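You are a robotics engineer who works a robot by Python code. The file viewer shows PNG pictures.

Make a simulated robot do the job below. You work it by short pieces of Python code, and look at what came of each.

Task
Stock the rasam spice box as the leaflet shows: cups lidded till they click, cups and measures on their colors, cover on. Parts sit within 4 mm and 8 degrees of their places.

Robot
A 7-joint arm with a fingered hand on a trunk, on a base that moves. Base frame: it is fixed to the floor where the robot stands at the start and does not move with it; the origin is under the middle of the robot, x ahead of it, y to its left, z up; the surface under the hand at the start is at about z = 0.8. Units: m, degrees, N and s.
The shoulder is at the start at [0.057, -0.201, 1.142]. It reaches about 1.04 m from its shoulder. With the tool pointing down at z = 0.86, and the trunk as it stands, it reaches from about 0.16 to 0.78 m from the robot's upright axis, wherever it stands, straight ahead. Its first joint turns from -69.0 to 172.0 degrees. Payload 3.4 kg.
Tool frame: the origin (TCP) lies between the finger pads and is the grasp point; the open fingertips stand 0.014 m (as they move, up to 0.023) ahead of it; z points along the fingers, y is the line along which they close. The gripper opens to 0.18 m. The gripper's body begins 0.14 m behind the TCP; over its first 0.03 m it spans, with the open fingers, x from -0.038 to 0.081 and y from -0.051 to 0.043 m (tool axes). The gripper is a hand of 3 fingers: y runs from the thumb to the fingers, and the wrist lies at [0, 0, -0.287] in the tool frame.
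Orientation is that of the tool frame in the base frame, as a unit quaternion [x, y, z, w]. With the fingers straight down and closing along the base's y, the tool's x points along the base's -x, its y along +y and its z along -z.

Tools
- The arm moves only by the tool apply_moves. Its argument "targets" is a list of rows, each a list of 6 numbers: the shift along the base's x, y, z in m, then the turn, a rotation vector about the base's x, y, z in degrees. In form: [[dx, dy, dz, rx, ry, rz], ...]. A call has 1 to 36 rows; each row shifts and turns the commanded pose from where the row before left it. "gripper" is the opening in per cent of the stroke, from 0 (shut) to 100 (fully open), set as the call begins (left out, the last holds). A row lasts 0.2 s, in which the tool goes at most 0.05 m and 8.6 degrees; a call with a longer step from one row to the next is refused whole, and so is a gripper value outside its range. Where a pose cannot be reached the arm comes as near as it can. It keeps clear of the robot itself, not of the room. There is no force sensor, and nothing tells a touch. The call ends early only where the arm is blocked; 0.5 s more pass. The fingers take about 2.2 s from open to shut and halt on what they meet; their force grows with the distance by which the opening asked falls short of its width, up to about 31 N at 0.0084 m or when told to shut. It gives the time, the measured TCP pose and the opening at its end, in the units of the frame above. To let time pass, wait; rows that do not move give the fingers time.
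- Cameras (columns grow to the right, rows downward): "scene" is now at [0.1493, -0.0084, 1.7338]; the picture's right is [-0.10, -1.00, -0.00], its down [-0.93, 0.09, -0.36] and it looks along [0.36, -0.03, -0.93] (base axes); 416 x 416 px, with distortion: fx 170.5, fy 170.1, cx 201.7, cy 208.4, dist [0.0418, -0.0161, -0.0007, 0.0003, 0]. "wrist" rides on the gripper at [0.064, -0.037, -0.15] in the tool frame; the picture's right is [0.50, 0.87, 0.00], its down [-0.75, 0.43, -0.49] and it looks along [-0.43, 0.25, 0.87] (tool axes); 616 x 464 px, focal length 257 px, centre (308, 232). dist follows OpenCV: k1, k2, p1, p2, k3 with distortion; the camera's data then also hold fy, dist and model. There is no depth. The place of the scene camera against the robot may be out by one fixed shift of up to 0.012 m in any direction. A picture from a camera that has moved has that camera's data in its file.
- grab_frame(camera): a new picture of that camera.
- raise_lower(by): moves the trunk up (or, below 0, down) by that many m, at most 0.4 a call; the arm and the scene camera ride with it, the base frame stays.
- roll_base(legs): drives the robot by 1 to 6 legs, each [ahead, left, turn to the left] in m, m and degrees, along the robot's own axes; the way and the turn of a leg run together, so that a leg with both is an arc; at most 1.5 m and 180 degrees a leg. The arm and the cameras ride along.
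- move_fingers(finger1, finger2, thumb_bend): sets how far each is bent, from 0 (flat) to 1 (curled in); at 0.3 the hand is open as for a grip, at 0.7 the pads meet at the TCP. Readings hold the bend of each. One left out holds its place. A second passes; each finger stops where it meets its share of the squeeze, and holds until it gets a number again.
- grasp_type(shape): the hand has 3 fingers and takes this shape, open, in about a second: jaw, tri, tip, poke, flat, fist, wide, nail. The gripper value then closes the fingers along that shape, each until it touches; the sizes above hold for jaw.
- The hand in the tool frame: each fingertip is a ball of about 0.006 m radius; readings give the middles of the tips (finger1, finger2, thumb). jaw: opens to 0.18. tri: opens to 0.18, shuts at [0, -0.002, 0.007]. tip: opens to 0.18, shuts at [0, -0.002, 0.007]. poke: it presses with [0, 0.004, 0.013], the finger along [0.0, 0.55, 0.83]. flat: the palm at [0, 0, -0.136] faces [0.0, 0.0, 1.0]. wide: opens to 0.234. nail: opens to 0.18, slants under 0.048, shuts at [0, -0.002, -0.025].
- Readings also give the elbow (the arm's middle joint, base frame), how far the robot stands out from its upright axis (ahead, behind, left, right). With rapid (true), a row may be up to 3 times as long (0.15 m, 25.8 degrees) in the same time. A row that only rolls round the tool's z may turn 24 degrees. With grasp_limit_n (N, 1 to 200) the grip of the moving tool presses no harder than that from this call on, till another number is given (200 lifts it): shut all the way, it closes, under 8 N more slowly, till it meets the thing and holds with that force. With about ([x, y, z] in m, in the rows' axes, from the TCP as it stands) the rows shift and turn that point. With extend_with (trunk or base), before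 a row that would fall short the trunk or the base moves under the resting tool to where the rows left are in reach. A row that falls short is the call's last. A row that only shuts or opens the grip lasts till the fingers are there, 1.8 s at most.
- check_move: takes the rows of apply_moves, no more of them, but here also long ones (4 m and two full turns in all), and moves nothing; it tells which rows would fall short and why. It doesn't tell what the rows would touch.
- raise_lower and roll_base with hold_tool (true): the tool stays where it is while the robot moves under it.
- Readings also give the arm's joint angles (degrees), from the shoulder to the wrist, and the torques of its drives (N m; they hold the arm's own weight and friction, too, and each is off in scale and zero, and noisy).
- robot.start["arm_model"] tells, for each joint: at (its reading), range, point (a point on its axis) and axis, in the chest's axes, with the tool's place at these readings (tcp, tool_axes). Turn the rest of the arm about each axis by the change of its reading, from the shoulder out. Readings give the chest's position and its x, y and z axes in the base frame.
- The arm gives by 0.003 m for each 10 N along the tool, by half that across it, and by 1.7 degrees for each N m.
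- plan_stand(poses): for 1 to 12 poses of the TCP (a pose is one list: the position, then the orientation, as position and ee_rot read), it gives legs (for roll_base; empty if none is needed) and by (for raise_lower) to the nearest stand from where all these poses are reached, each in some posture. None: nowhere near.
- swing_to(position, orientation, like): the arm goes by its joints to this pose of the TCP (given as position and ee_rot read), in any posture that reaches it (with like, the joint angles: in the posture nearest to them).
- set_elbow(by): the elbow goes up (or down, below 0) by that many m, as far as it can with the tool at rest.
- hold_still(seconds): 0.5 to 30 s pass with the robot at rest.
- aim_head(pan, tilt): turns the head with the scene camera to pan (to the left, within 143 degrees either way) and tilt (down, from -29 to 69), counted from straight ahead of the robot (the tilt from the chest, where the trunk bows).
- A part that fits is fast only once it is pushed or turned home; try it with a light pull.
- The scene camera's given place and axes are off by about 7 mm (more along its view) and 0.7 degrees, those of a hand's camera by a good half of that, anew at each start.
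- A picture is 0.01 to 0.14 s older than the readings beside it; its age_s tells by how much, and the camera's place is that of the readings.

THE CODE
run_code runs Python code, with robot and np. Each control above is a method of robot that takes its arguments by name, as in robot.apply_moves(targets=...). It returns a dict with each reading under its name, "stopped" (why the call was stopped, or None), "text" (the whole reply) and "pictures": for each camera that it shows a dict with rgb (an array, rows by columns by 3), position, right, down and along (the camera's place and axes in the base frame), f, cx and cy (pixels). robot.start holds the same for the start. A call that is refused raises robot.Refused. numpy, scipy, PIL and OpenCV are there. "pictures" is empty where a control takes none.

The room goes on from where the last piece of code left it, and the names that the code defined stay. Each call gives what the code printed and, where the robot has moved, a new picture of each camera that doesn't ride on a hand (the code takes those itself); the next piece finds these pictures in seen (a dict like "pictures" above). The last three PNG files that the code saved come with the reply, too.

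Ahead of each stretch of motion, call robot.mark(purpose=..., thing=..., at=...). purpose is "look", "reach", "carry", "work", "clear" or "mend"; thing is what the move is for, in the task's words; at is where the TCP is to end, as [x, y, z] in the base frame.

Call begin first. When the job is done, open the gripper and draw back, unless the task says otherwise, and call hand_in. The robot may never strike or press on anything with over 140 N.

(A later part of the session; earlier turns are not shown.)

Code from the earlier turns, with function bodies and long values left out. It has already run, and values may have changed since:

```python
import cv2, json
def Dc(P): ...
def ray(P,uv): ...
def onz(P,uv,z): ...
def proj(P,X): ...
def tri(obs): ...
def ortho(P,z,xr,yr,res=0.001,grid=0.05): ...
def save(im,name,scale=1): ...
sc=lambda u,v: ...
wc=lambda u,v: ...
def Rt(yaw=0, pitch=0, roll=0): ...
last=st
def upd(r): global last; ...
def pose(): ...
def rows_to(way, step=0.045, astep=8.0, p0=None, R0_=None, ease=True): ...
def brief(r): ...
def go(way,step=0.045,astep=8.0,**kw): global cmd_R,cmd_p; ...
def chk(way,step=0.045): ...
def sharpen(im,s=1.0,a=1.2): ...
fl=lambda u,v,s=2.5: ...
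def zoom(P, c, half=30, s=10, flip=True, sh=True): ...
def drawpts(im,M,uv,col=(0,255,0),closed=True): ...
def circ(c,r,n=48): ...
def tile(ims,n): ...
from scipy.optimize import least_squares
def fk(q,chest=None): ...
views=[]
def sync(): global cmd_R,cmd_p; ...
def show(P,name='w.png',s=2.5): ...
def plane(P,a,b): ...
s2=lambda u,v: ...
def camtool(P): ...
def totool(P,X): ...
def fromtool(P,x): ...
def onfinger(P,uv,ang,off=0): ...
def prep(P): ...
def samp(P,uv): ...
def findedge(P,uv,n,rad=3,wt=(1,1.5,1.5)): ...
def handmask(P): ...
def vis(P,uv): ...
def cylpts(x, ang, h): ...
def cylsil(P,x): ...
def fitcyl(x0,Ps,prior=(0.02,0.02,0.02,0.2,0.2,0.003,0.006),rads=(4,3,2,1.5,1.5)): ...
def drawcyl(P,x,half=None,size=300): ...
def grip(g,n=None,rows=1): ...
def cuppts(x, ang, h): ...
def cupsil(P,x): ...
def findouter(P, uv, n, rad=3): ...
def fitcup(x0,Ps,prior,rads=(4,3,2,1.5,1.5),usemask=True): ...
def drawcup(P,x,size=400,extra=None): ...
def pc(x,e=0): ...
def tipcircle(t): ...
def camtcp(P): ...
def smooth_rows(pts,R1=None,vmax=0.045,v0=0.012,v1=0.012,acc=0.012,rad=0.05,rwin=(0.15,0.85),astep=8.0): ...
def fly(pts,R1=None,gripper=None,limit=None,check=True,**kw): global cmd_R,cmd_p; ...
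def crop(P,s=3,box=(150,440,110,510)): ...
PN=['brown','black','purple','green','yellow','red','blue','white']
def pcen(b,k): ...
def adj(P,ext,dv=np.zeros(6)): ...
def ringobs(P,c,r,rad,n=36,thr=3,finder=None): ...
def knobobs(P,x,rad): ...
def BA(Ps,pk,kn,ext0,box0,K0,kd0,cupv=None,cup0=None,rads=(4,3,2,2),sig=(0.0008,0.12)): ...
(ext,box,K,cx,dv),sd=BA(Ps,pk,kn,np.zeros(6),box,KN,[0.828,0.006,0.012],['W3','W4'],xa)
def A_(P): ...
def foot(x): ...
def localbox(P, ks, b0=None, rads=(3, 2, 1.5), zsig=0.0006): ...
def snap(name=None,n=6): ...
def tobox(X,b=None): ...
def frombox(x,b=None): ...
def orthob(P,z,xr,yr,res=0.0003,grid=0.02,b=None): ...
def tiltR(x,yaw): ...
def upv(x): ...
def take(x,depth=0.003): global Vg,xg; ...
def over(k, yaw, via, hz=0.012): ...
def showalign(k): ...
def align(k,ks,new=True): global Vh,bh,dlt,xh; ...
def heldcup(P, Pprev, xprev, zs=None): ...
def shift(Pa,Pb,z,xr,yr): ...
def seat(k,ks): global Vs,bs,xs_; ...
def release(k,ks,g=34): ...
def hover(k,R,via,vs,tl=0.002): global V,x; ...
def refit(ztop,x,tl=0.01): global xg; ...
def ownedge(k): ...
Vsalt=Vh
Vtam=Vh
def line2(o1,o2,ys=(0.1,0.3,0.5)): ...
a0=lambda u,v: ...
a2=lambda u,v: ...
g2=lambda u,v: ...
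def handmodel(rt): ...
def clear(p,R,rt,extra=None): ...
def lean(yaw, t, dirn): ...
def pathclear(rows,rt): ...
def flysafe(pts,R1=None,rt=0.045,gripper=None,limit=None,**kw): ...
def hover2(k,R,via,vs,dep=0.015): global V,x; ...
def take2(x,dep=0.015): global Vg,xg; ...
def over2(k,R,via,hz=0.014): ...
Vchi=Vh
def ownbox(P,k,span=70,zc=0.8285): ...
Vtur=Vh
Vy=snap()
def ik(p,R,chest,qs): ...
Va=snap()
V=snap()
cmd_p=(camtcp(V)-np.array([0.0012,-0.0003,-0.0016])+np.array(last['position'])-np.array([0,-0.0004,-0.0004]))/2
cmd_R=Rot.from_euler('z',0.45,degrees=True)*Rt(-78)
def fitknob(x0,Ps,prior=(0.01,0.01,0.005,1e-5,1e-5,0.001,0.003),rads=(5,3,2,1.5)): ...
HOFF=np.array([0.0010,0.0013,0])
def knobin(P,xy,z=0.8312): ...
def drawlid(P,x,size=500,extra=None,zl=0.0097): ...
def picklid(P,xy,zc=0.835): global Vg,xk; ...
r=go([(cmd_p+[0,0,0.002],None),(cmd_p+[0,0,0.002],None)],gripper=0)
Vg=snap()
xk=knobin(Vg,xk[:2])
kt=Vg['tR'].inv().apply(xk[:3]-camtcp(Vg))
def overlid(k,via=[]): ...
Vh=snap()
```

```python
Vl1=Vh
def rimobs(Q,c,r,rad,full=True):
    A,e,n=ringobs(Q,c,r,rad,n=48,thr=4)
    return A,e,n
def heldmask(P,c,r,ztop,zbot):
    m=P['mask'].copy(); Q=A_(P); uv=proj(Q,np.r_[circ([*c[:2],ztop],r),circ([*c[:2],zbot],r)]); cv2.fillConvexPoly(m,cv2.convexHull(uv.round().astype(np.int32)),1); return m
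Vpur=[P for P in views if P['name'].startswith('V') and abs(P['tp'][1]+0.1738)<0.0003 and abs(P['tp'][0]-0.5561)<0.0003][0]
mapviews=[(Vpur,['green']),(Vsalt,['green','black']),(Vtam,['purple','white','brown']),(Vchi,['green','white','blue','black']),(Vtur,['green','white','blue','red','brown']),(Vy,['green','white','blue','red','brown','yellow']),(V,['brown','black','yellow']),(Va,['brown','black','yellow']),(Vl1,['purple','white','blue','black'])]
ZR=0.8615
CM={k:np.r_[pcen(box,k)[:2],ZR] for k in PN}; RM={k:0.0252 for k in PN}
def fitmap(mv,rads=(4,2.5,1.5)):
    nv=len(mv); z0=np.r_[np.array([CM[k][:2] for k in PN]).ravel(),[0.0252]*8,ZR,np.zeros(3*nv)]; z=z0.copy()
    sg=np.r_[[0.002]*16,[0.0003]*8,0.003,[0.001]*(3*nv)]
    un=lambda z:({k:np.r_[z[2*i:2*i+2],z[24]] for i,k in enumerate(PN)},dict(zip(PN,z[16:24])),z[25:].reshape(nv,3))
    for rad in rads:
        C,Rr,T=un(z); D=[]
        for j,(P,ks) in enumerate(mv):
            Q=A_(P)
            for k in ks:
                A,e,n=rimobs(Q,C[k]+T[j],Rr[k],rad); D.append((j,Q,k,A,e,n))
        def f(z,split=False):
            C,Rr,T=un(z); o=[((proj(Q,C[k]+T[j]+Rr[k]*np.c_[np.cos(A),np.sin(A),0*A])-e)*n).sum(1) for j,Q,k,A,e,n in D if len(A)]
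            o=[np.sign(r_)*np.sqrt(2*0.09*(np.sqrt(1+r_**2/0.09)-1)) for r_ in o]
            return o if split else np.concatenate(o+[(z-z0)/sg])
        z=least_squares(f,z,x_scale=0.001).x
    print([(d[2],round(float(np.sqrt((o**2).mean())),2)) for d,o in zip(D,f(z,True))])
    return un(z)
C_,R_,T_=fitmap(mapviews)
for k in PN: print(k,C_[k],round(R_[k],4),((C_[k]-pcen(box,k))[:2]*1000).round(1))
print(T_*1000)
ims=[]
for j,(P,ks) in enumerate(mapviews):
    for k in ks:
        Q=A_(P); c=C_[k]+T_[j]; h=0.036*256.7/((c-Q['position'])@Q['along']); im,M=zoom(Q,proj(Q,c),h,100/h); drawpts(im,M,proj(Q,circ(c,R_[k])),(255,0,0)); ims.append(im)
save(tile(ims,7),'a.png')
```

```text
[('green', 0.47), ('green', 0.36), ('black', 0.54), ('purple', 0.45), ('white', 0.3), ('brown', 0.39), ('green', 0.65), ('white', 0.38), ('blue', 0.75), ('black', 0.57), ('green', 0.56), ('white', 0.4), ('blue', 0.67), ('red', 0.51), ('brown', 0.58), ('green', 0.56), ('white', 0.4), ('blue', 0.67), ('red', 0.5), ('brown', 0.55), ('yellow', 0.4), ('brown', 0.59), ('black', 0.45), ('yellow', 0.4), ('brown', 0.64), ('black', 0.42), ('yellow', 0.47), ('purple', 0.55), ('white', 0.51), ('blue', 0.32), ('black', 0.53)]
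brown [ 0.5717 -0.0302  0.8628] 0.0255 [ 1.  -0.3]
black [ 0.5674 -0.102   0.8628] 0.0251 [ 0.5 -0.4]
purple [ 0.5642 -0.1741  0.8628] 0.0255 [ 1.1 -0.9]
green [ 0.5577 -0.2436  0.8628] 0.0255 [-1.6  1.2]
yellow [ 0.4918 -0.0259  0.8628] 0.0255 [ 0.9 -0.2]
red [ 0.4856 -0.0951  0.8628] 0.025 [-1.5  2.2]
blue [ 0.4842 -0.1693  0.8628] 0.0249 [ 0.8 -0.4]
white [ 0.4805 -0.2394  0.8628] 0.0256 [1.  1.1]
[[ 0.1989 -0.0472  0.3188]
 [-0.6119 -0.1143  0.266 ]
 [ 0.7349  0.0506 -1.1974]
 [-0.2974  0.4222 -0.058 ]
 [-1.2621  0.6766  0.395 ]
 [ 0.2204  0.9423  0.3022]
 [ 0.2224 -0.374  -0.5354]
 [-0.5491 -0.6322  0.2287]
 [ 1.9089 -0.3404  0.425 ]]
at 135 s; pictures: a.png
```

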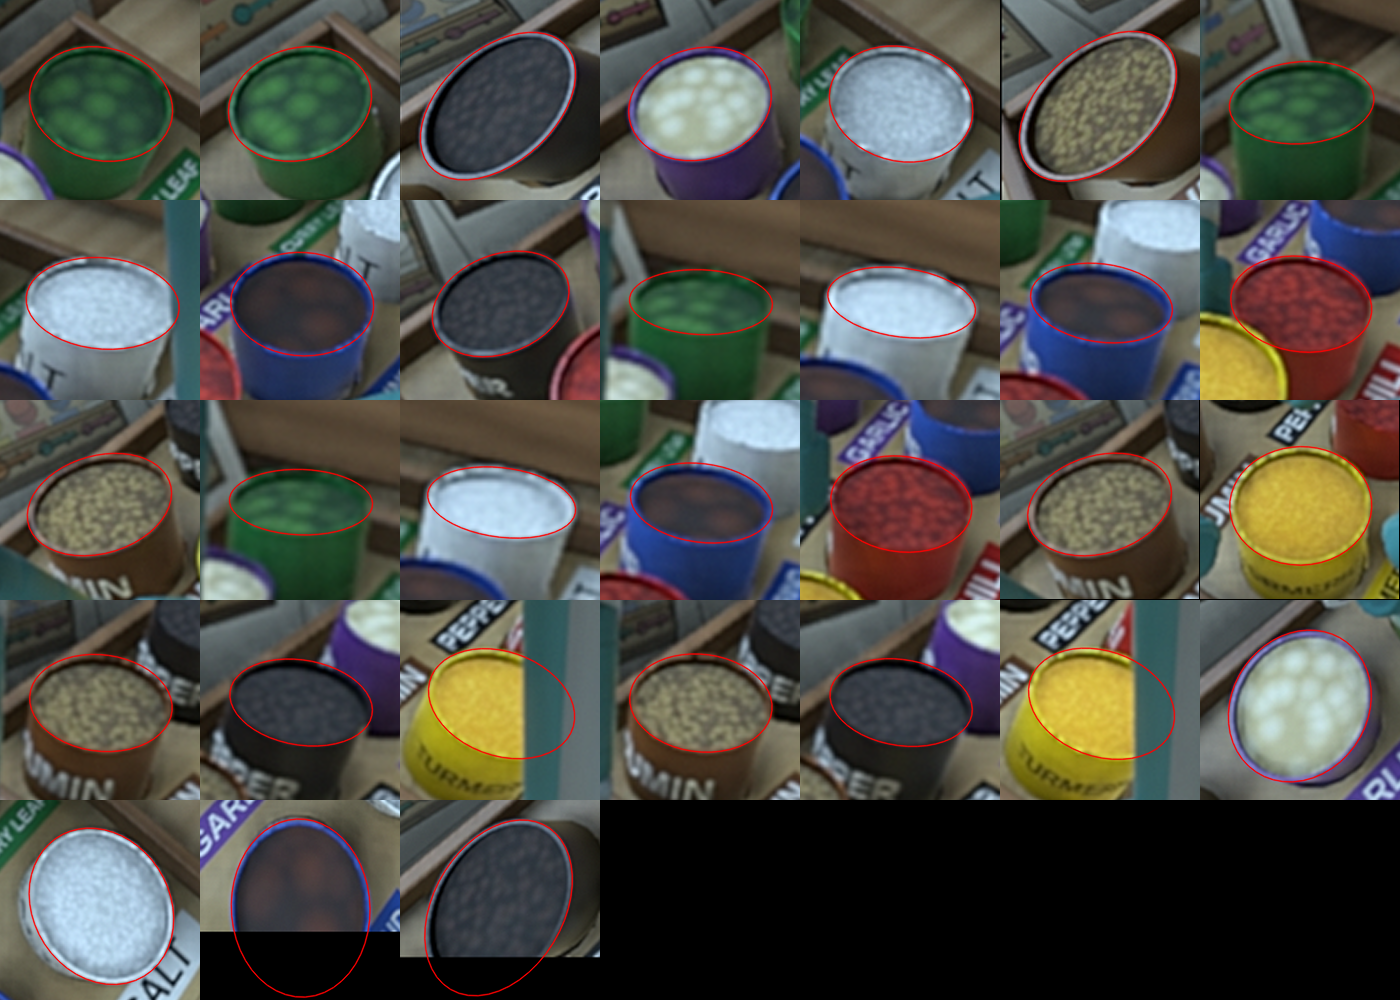

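```python
CM=C_; RM=R_; CM['green']=CM['green']+[0.0004,-0.0004,0]
def lidfit(P,c0,zb,rads=(3,2,1.5),useb=True):
    # c0: xy; zb: height of skirt bottom. fit xy to far arcs of the top disc and near arc of the skirt's bottom
    Q=A_(P); c=np.array(c0[:2],float); d=Q['position'][:2]-c; a0=np.arctan2(d[1],d[0])
    for rad in rads:
        X=[]
        for z,lo,hi in ((zb+0.0102,105,160),)+(((zb,0,45),) if useb else ()):
            m=P['mask']; Q['mask']=np.zeros_like(m)
            A,e,n=ringobs(Q,np.r_[c,z],0.0265,rad,n=120,thr=2); da=np.degrees(np.abs((A-a0+np.pi)%(2*np.pi)-np.pi))
            lab=samp(Q,e-2*n); lab2=samp(Q,e+2*n); teal=lambda l:(l[:,1]<-11)&(l[:,2]<-3)
            s_=(da>=lo)&(da<=hi)&~teal(lab)&~teal(lab2); X.append(onz(Q,e[s_],z)[:,:2])
        ns=[len(x) for x in X]; X=np.vstack(X); o=least_squares(lambda z:(np.linalg.norm(X-c-z,axis=1)-0.0266)*1000,[0,0],loss='soft_l1',f_scale=0.3,x_scale=0.001); c=c+o.x
    print('lid',c,ns,'res',o.fun.round(1)); return c
def lidview(P,k,T):
    global dl,cl,cr
    zb=camtcp(P)[2]-kt[2]-0.0197
    c0=camtcp(P)+P['tR'].apply(HOFF+np.r_[tipcircle(P['tips'])[0],0]); print('by tips',c0[:2],'zb',round(zb,4))
    cl=lidfit(P,c0,zb); cr=CM[k]+T; dl=np.r_[cr[:2]-cl,cr[2]-zb]; print('rim',cr,'rim-lid mm',dl*1000)
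    x=np.r_[cl,zb+0.0197,0,0,0.006,0.0095]
    save(tile([drawlid(P,x,750,[circ(cr,0.0252)]),zoom(P,proj(A_(P),x[:3]-[0,0,0.012]),0.043*256.7/((x[:3]-A_(P)['position'])@P['along']),375/(0.043*256.7/((x[:3]-A_(P)['position'])@P['along'])))[0]],2),'a.png')
lidview(Vl1,'green',T_[-1])
```

```text
by tips [ 0.5604 -0.2441] zb 0.8711
lid [ 0.5602 -0.2421] [27, 30] res [ 0.1  0.2  0.2  0.2  0.4  0.8  1.2  0.3  0.3  0.5  0.2  0.2  0.3  0.2  0.2  0.2  0.2 -1.6  1.3  1.9  1.2  1.   0.9  0.7  0.6  0.3  0.1  0.3  1.
  1.4 -0.3 -0.3 -0.2 -0.1 -0.  -0.  -0.2 -0.  -0.2  0.1 -0.   0.4  0.4  0.4  0.4  0.6  0.3  0.6  0.9  0.8  0.7  1.   1.1  1.2  1.3  1.3  1.4]
rim [ 0.56   -0.2443  0.8632] rim-lid mm [-0.1421 -2.2072 -7.9086]
at 135 s; pictures: a.png
```

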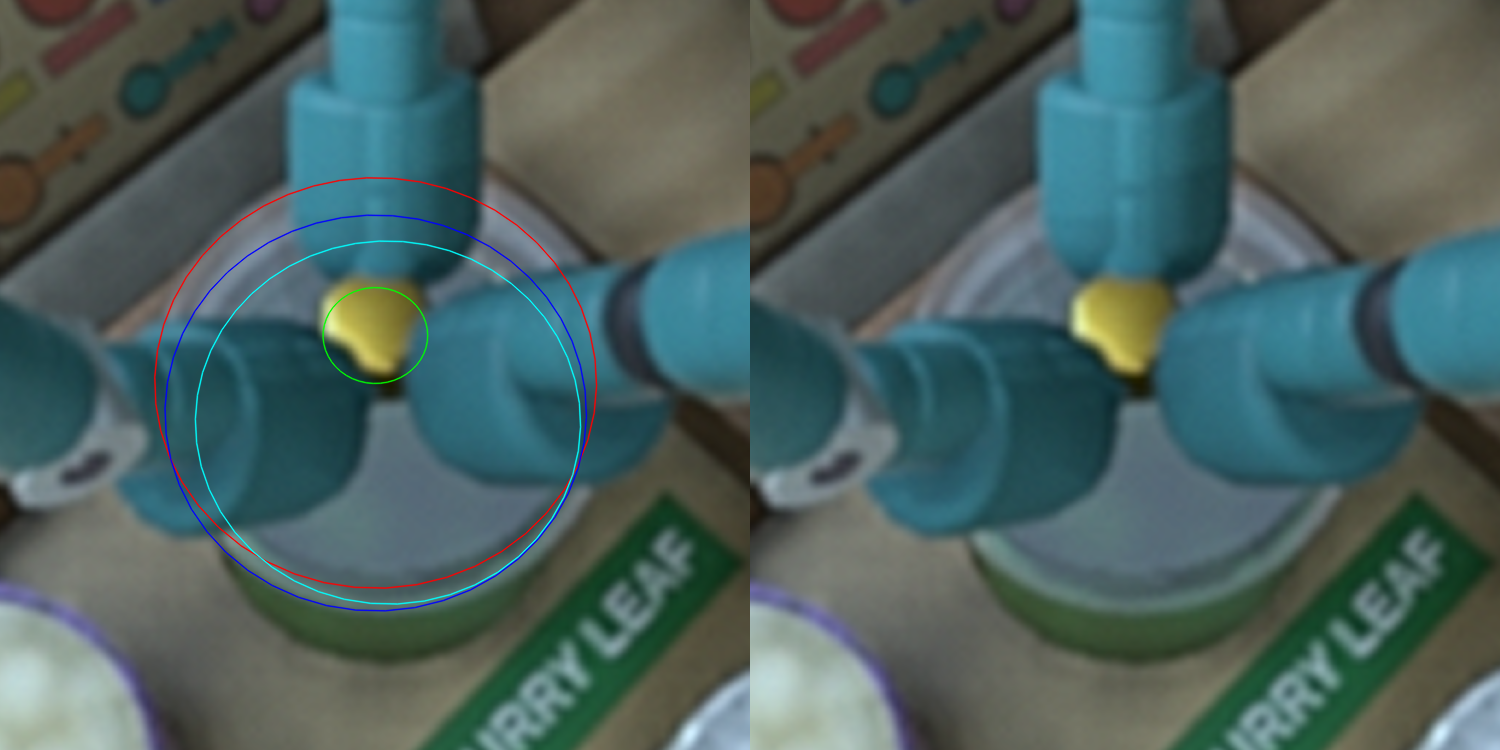

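```python
print(last['joint torques'])
def state(tag=''):
    p=np.array(last['position']); a,_,_=fk(last['joint angles'])
    print(tag,'cmd z %.4f read z %.4f fk z %.4f'%(cmd_p[2],p[2],a[2]),'tq',last['joint torques'],'tips',last['fingertips'])
state('hover')
p=cmd_p+[-0.0006,-0.001,0]
go([((p[0],p[1],0.891),None),((p[0],p[1],0.8805),None,0.004)]); state('on')
P=snap(); Von=P
def lidzoom(P,s=6,h=60): return zoom(P,proj(A_(P),camtcp(P)+P['tR'].apply([0,0,0.02])),h,s)[0]
save(tile([lidzoom(Vl1),lidzoom(P)],2),'a.png')
```

```text
[21.78, -1.3, 8.42, -2.48, -1.17, -0.09, -0.22]
hover cmd z 0.8965 read z 0.8964 fk z 0.9000 tq [21.78, -1.3, 8.42, -2.48, -1.17, -0.09, -0.22] tips [[0.0095, 0.0037, 0.0069], [-0.0076, 0.0059, 0.0067], [-0.0007, -0.0087, 0.0057]]
t 136.4 p [ 0.5563 -0.2471  0.881 ] err mm [-0.2 -0.6  0.5] rot err [-0.4 -0.1  0.1] grip 0.0098 q [91.3, 50.7, -76.9, 86.3, 85.2, -98.5, 22.6] base [-0.1199, 0.1146, 0.6]
on cmd z 0.8805 read z 0.8810 fk z 0.8848 tq [19.36, -0.59, 7.1, -2.63, -0.9, 0.01, -0.28] tips [[0.0092, 0.0049, 0.0073], [-0.0097, 0.0045, 0.0072], [-0.0007, -0.0087, 0.0057]]
at 136 s; pictures: scene, a.png
```

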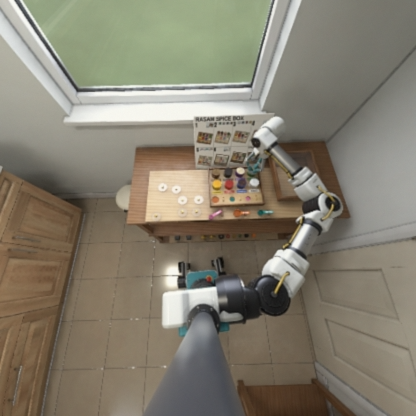

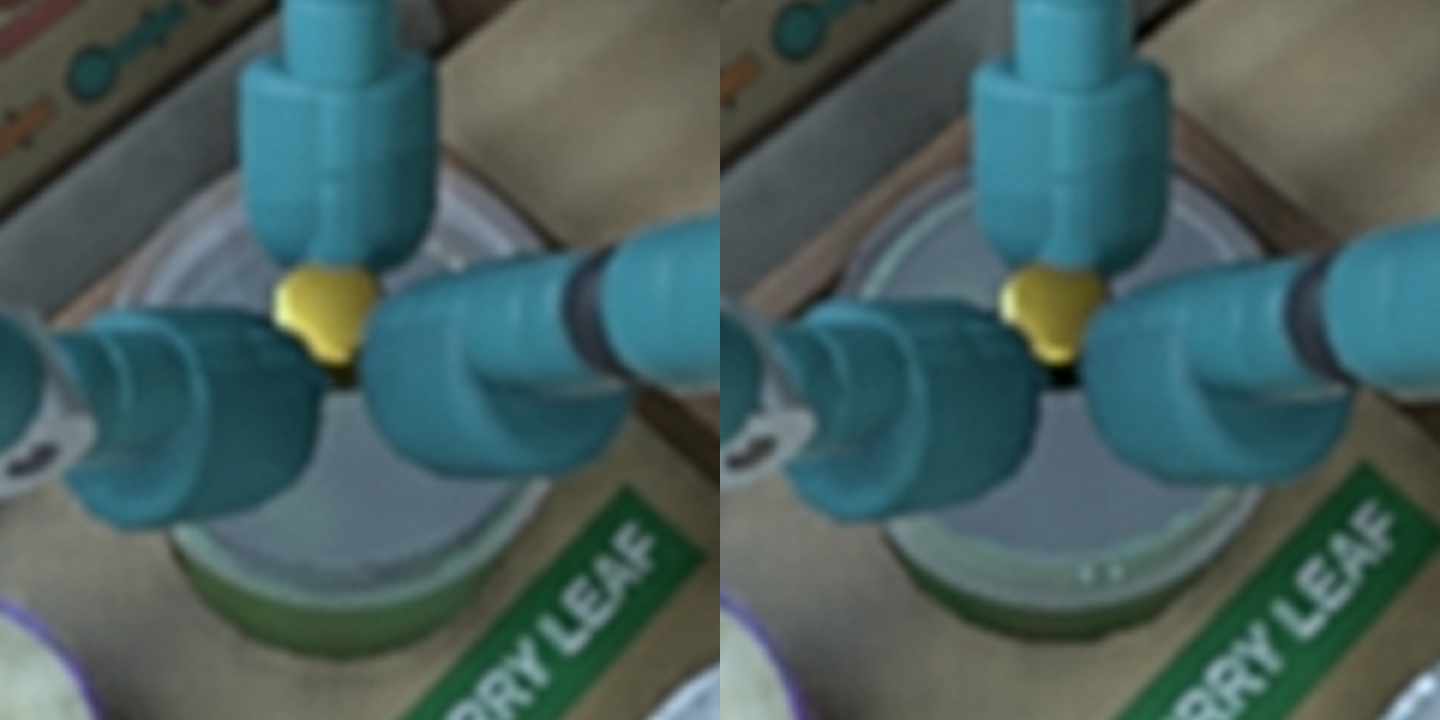

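```python
robot.mark(purpose='work',thing='press the lid on the green cup home',at=(cmd_p-[0,0,0.003]).tolist())
go([(cmd_p-[0,0,0.008],None,0.003)]); state('press')
Vpr=snap()
save(tile([lidzoom(Von),lidzoom(Vpr)],2),'a.png')
```

```text
t 137.4 p [ 0.5573 -0.246   0.8816] err mm [0.8 0.5 9.1] rot err [-0.4 -0.4  0.2] grip 0.0107 q [91.0, 50.7, -76.8, 86.2, 84.8, -98.1, 22.6] base [-0.1199, 0.1146, 0.6]
press cmd z 0.8725 read z 0.8816 fk z 0.8838 tq [12.22, -1.9, 3.21, -3.86, -0.15, 0.4, -0.44] tips [[0.0087, 0.0044, 0.0065], [-0.0092, 0.004, 0.0069], [-0.0002, -0.0092, 0.0059]]
at 137 s; pictures: scene, a.png
```

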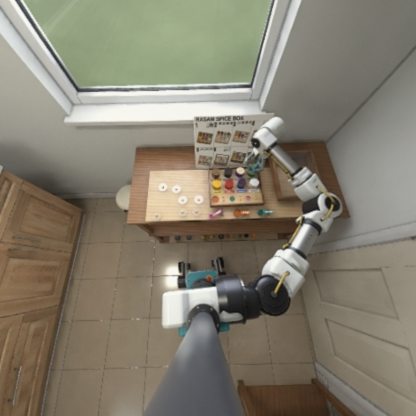

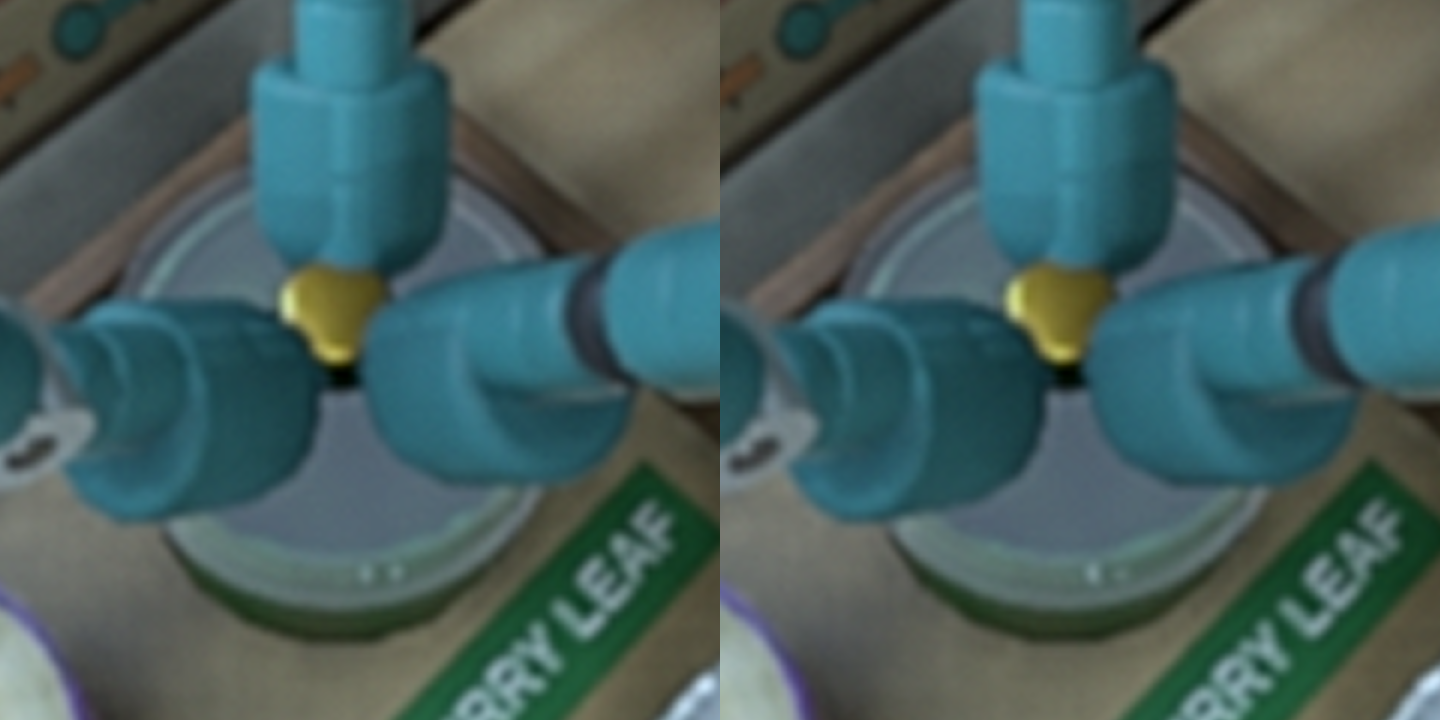

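```python
robot.mark(purpose='work',thing='try the lid on the green cup with a light pull',at=[cmd_p[0],cmd_p[1],0.887])
go([((cmd_p[0],cmd_p[1],0.881),None),((cmd_p[0],cmd_p[1],0.887),None,0.003)]); state('pull')
Vpu=snap()
save(tile([lidzoom(Von),lidzoom(Vpu)],2),'a.png')
```

```text
t 139.3 p [ 0.5558 -0.2459  0.8861] err mm [-0.7  0.6 -0.9] rot err [-0.3  0.1  0.1] grip 0.0107 q [91.6, 50.6, -76.4, 86.4, 85.3, -99.3, 22.9] base [-0.1199, 0.1146, 0.6]
pull cmd z 0.8870 read z 0.8861 fk z 0.8909 tq [21.32, -0.21, 8.83, -2.31, -1.02, -0.23, -0.25] tips [[0.0086, 0.0056, 0.007], [-0.0092, 0.004, 0.0069], [0.0003, -0.0078, 0.0059]]
at 139 s; pictures: scene, a.png
```

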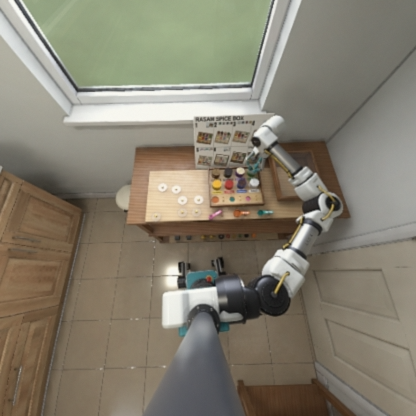

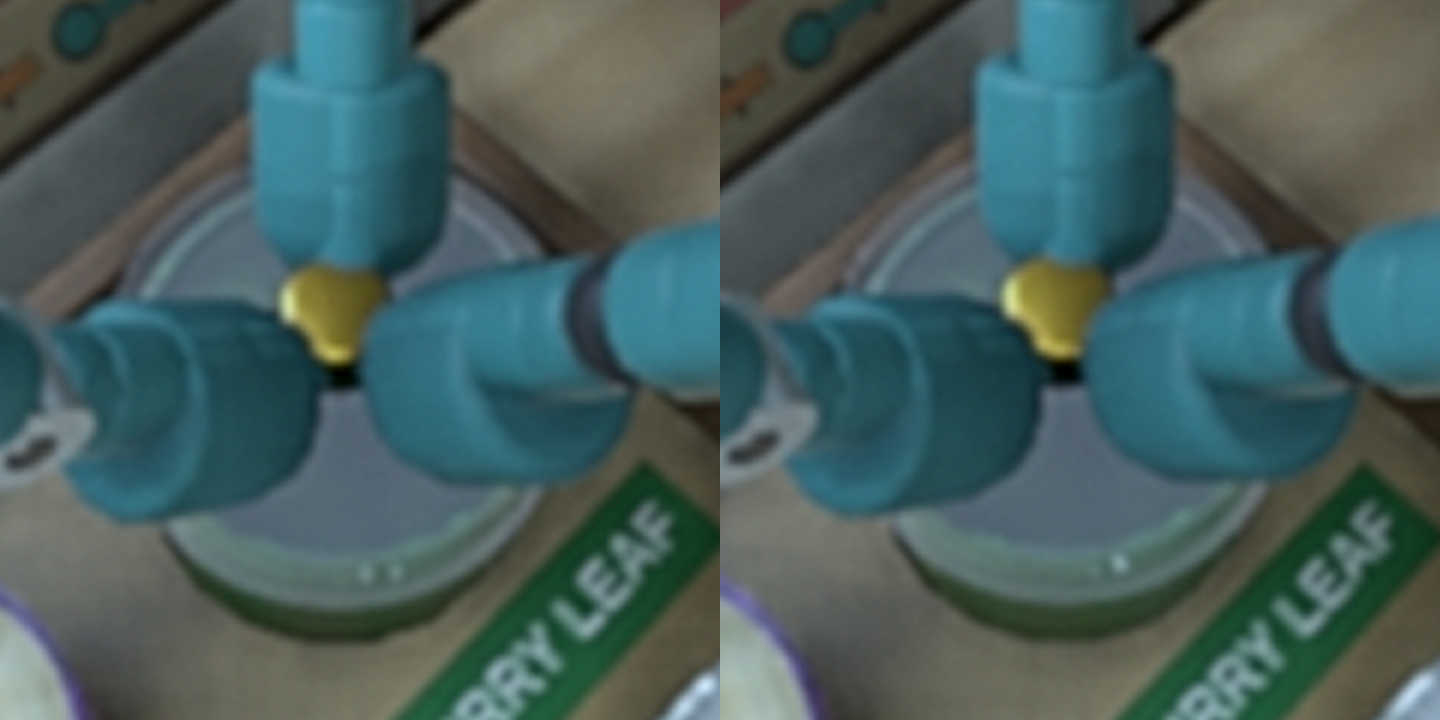

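```python
def lidoff(k):
    go([((cmd_p[0],cmd_p[1],0.8805),None,0.004)])
    robot.mark(purpose='clear',thing='lid on the %s cup'%k,at=(cmd_p+[0,0,0.03]).tolist())
    grip(17)
def tolid(l,k):
    global V
    t=np.r_[K[l][:2]-cmd_R.apply(HOFF)[:2]-[0.001,0.0003],0.862]
    robot.mark(purpose='reach',thing='lid for the %s cup'%k,at=[t[0],t[1],0.8372])
    fly([(cmd_p[0],cmd_p[1],0.91),(t[0],t[1],0.91 if l!='l1' else 0.9),t],v0=0.012,v1=0.012,rad=0.04)
    V=snap()
def picklid(P,xy,zc=0.8372):
    global Vg,xk,kt
    x=knobin(P,xy)
    d=x[:3]-camtcp(P)-P['tR'].apply(HOFF); g=np.r_[cmd_p[:2]+d[:2],zc]; print('goal',g,'corr mm',d[:2]*1000)
    assert np.linalg.norm(d[:2])<0.008
    go([(g+[0,0,0.010],None,0.02),(g,None,0.005)])
    grip(0,15)
    Vg=snap(); print(tipcircle(Vg['tips']))
    save(tile([drawlid(P,x,600),lidzoom(Vg,5)],2),'g.png')
lidoff('green')
tolid('l2','purple')
picklid(V,K['l2'])
show(V,s=2)
```

```text
t 140.1 p [ 0.5558 -0.2476  0.8828] err mm [-0.7 -1.1  2.3] rot err [-0.3  0.1  0.1] grip 0.0108 q [91.1, 50.7, -76.4, 86.3, 85.0, -98.8, 22.7] base [-0.1199, 0.1146, 0.6]
t 141.8 p [ 0.5574 -0.2465  0.8784] err mm [ 0.9  0.  -2.1] rot err [-0.2  0.1  0.1] grip 0.0261 q [91.0, 50.6, -76.5, 86.2, 85.0, -98.7, 22.6] base [-0.1199, 0.1145, 0.6]
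tips [[0.0086, 0.0058, 0.0034], [-0.0089, 0.0053, 0.0028], [-0.0003, -0.0124, 0.004]]
t 145.6 p [0.4971 0.2148 0.8604] err mm [ 0.   1.  -1.6] rot err [-0.3  0.1  0.1] grip 0.0317 q [92.4, 8.2, -82.5, 86.4, 84.6, -96.9, 65.5] base [-0.1199, 0.1145, 0.6]
[0.4999 0.2154 0.8312] [-0.  0.] [0.0058 0.0095] 0.12
goal [0.497  0.2127 0.8372] corr mm [-0.0518 -1.1202]
t 147.1 p [0.4964 0.2131 0.8384] err mm [-0.6  0.4  1.2] rot err [-0.1  0.1  0.1] grip 0.0317 q [90.5, 8.5, -83.5, 86.5, 82.8, -95.3, 65.2] base [-0.1199, 0.1146, 0.6]
t 148.8 p [0.4977 0.2143 0.8375] err mm [0.7 1.6 0.3] rot err [-0.3  0.1  0.1] grip 0.0119 q [90.4, 8.5, -83.6, 86.4, 82.7, -95.3, 65.1] base [-0.12, 0.1146, 0.6]
tips [[0.01, 0.0068, 0.0062], [-0.0073, 0.0043, 0.0059], [-0.0001, -0.0102, 0.0055]]
(array([ 0.0022, -0.    ]), np.float64(0.01040670295372957))
at 149 s; pictures: scene, g.png, w.png
```

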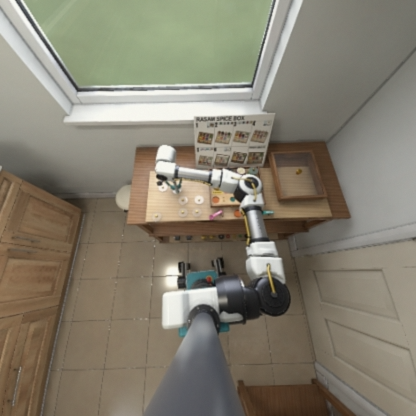

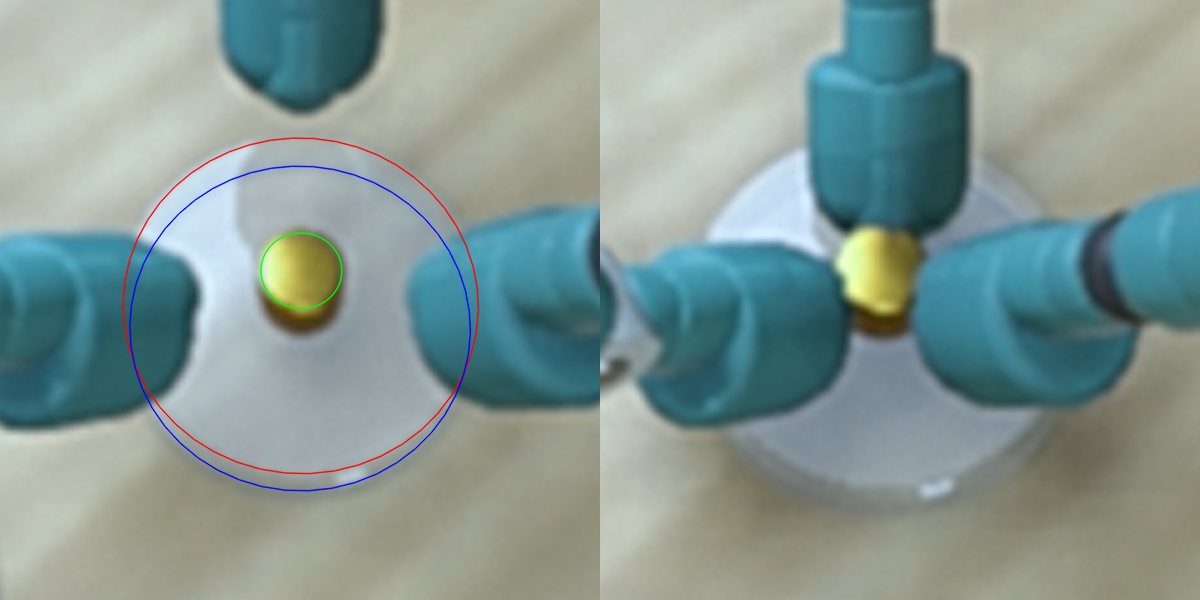

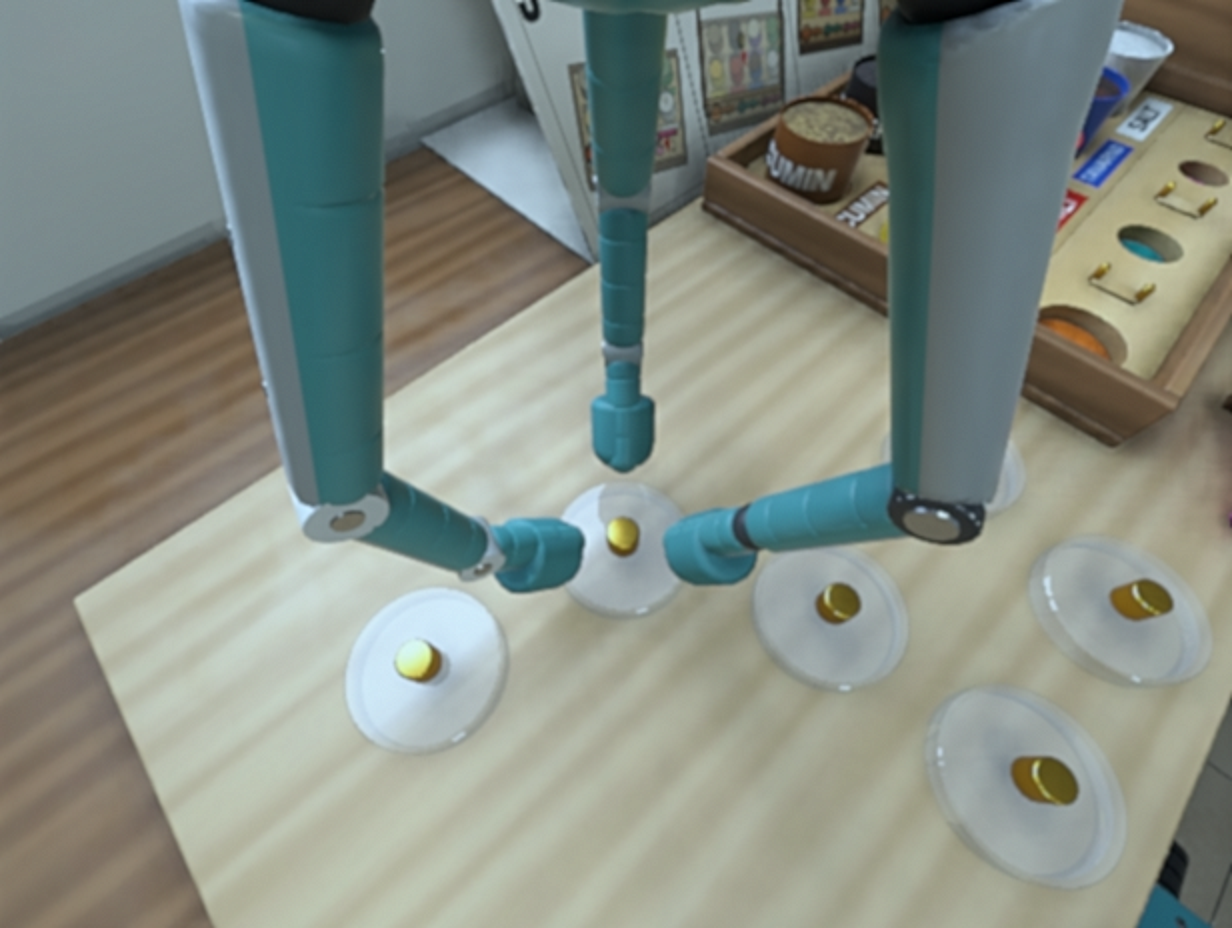

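```python
def localmap(P,ks,rads=(4,2.5,1.5)):
    Q=A_(P); T=np.zeros(3)
    for rad in rads:
        D=[(k,*rimobs(Q,CM[k]+T,RM[k],rad)) for k in ks]; D=[d for d in D if len(d[1])>8]
        f=lambda T:np.concatenate([((proj(Q,CM[k]+T+RM[k]*np.c_[np.cos(A),np.sin(A),0*A])-e)*n).sum(1) for k,A,e,n in D]+[T/np.array([0.003,0.003,0.0006])*0.5])
        o=least_squares(f,T,loss='soft_l1',f_scale=0.4,x_scale=0.001); T=o.x
    print('map shift',(T*1000).round(1),'res',round(float(np.median(abs(o.fun))),2),[(d[0],len(d[1])) for d in D]); return T
KZ=0.0055
def knobheld(P):
    Q=A_(P); Q['mask']=np.zeros_like(P['mask']); z=camtcp(P)[2]-KZ
    c=(camtcp(P)+P['tR'].apply(HOFF+np.r_[tipcircle(P['tips'])[0],0]))[:2]; c0=c.copy(); d=Q['position'][:2]-c; a0=np.arctan2(d[1],d[0])
    for rad in (3,2,1.5):
        X=[]
        for lo,hi,zz in ((100,128,z-0.0005),(0,14,z-0.0095)):
            A,e,n=ringobs(Q,np.r_[c,zz],0.006,rad,n=90,thr=4); da=np.degrees(np.abs((A-a0+np.pi)%(2*np.pi)-np.pi)); s_=(da>=lo)&(da<=hi); X.append(onz(Q,e[s_],zz)[:,:2])
        X=np.vstack(X); o=least_squares(lambda u:(np.linalg.norm(X-c-u,axis=1)-0.006)*1000,[0,0],loss='soft_l1',f_scale=0.2,x_scale=0.001); c=c+o.x
    print('knob by tips',c0,'by picture',c,'res',round(float(np.median(abs(o.fun))),2)); return c0,c,z
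def overlid(k,ks):
    global Vh
    t=np.r_[CM[k][:2]-cmd_R.apply(HOFF+np.r_[np.array(tipcircle(last['fingertips'])[0])*0.6,0])[:2]-[0.0005,0.0005],0.896]
    robot.mark(purpose='carry',thing='lid for the %s cup'%k,at=[t[0],t[1],0.881])
    r=fly([(cmd_p[0],cmd_p[1],0.92),(t[0],t[1],0.92),t],v0=0.01,v1=0.007,rad=0.04); print(r['fingertips'])
    Vh=snap(); lidalign(k,ks)
def lidalign(k,ks):
    global dl
    P=Vh; T=localmap(P,ks); c0,c,z=knobheld(P); cr=CM[k]+T
    dl=np.r_[cr[:2]-(0.7*c+0.3*c0),cr[2]-(z-0.0197)]; print('rim-lid mm',dl*1000)
    x=np.r_[c,z,0,0,0.006,0.0095]; h=0.043*256.7/((x[:3]-A_(P)['position'])@P['along'])
    save(tile([drawlid(P,x,750,[circ(cr,0.0252),circ(pcen(box,k)+T,0.0255)[:]]),zoom(P,proj(A_(P),x[:3]-[0,0,0.012]),h,375/h)[0]],2),'a.png'); show(P,s=2)
overlid('purple',['black','brown','blue','red','white'])
```

```text
t 152.9 p [ 0.5634 -0.1757  0.8946] err mm [ 0.4  1.4 -1.4] rot err [-0.3  0.1  0.1] grip 0.0118 q [92.7, 45.0, -76.7, 87.8, 85.9, -100.3, 30.0] base [-0.1199, 0.1146, 0.6]
[[0.0103, 0.0059, 0.0063], [-0.0073, 0.0043, 0.0059], [-0.0001, -0.0102, 0.0055]]
map shift [ 0.3 -1.1 -0.2] res 0.73 [('black', 48), ('brown', 28), ('blue', 44), ('red', 23), ('white', 17)]
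knob by tips [ 0.5648 -0.174 ] by picture [ 0.5652 -0.1737] res 0.11
rim-lid mm [-0.5749 -1.4035 -5.9651]
at 153 s; pictures: scene, a.png, w.png
```

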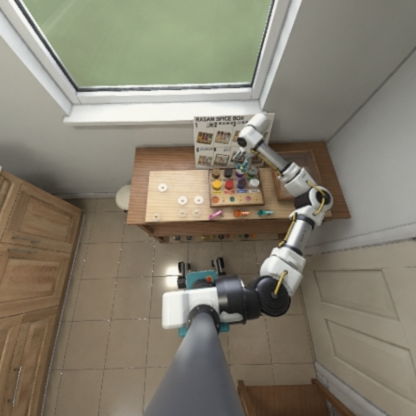

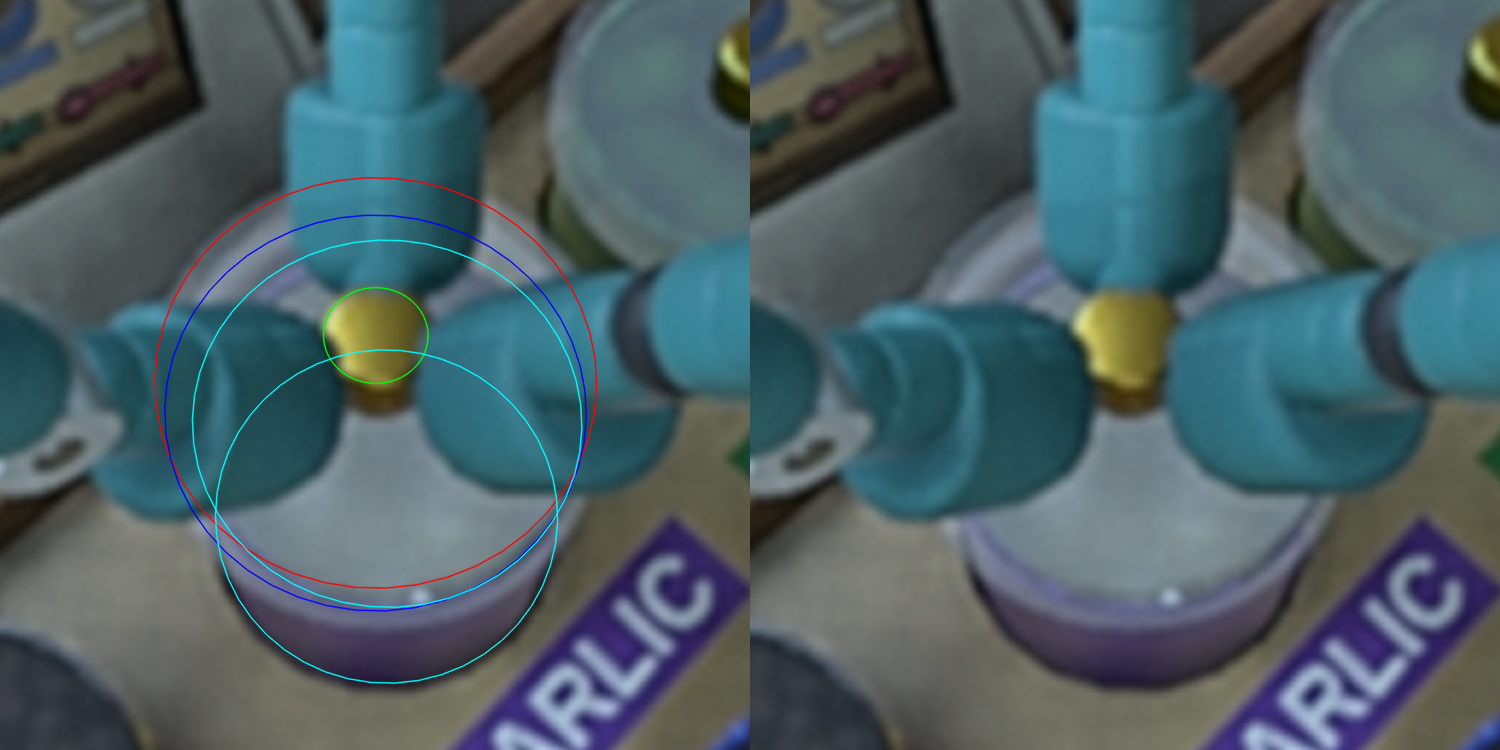

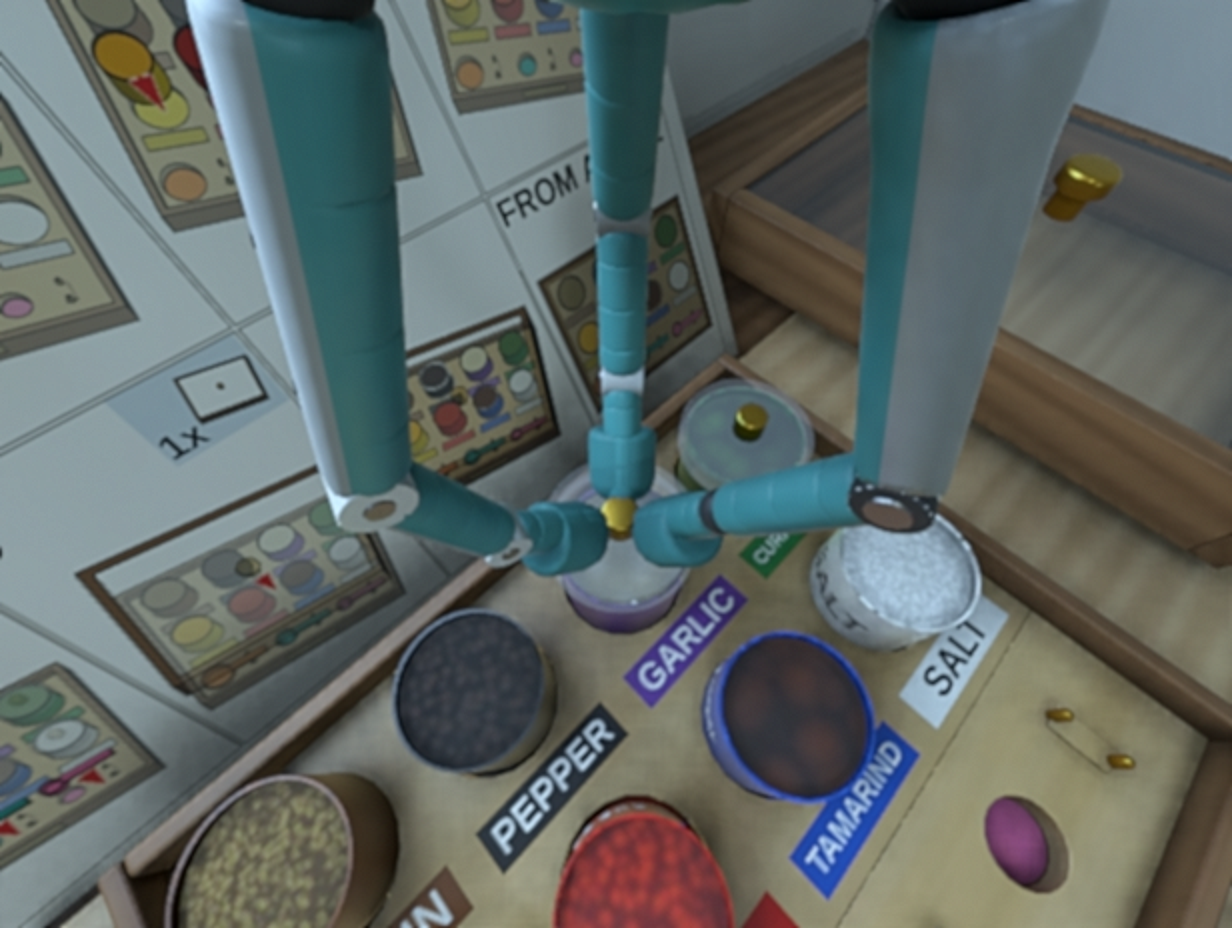

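```python
def presslid(k):
    global Vpr
    p=cmd_p+[dl[0],dl[1],0]
    go([((p[0],p[1],0.8915),None),((p[0],p[1],0.8805),None,0.004)]); state('on')
    ok=last['position'][2]<0.8845
    Vpr=snap(); save(lidzoom(Vpr),'a.png')
    if not ok: print('LID HIGH'); return False
    robot.mark(purpose='work',thing='press the lid on the %s cup home'%k,at=[p[0],p[1],0.88])
    go([((p[0],p[1],0.8735),None,0.0035)]); state('press')
    Vpr=snap()
    ok=last['position'][2]<0.8835
    if not ok: print('LID HIGH'); save(lidzoom(Vpr),'a.png'); return False
    robot.mark(purpose='work',thing='try the lid on the %s cup with a light pull'%k,at=[p[0],p[1],0.8865])
    go([((p[0],p[1],0.881),None),((p[0],p[1],0.887),None,0.003)]); state('pull')
    Vpu=snap(); save(tile([lidzoom(Vpr),lidzoom(Vpu)],2),'a.png'); return True
presslid('purple')
```

```text
t 154.2 p [ 0.5632 -0.1777  0.8797] err mm [ 0.8  0.8 -0.8] rot err [-0.2 -0.1  0.1] grip 0.0114 q [91.4, 45.4, -76.8, 88.3, 85.1, -99.1, 29.9] base [-0.1199, 0.1146, 0.6]
on cmd z 0.8805 read z 0.8797 fk z 0.8844 tq [20.34, -0.44, 7.61, -2.5, -0.69, -0.13, -0.38] tips [[0.0103, 0.0059, 0.0063], [-0.006, 0.0042, 0.0062], [-0.0001, -0.0102, 0.0055]]
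t 155.0 p [ 0.5634 -0.1776  0.8793] err mm [1.  0.9 5.8] rot err [-0.1 -0.3  0.2] grip 0.0123 q [92.3, 45.5, -78.4, 88.2, 85.6, -98.0, 29.9] base [-0.1199, 0.1146, 0.6]
press cmd z 0.8735 read z 0.8793 fk z 0.8843 tq [13.69, -2.24, 3.24, -3.69, 0.19, 0.22, -0.34] tips [[0.0103, 0.0059, 0.0063], [-0.006, 0.0042, 0.0062], [-0.0001, -0.0102, 0.0055]]
t 155.9 p [ 0.5631 -0.1775  0.8861] err mm [ 0.7  1.  -0.9] rot err [-0.3  0.1  0.2] grip 0.0122 q [92.8, 45.4, -78.0, 88.1, 86.1, -99.0, 30.0] base [-0.1199, 0.1145, 0.6]
pull cmd z 0.8870 read z 0.8861 fk z 0.8895 tq [23.25, -1.66, 8.76, -2.72, -1.09, -0.19, -0.23] tips [[0.0103, 0.0059, 0.0063], [-0.006, 0.0042, 0.0062], [-0.0001, -0.0102, 0.0055]]
at 156 s; pictures: scene, a.png
```

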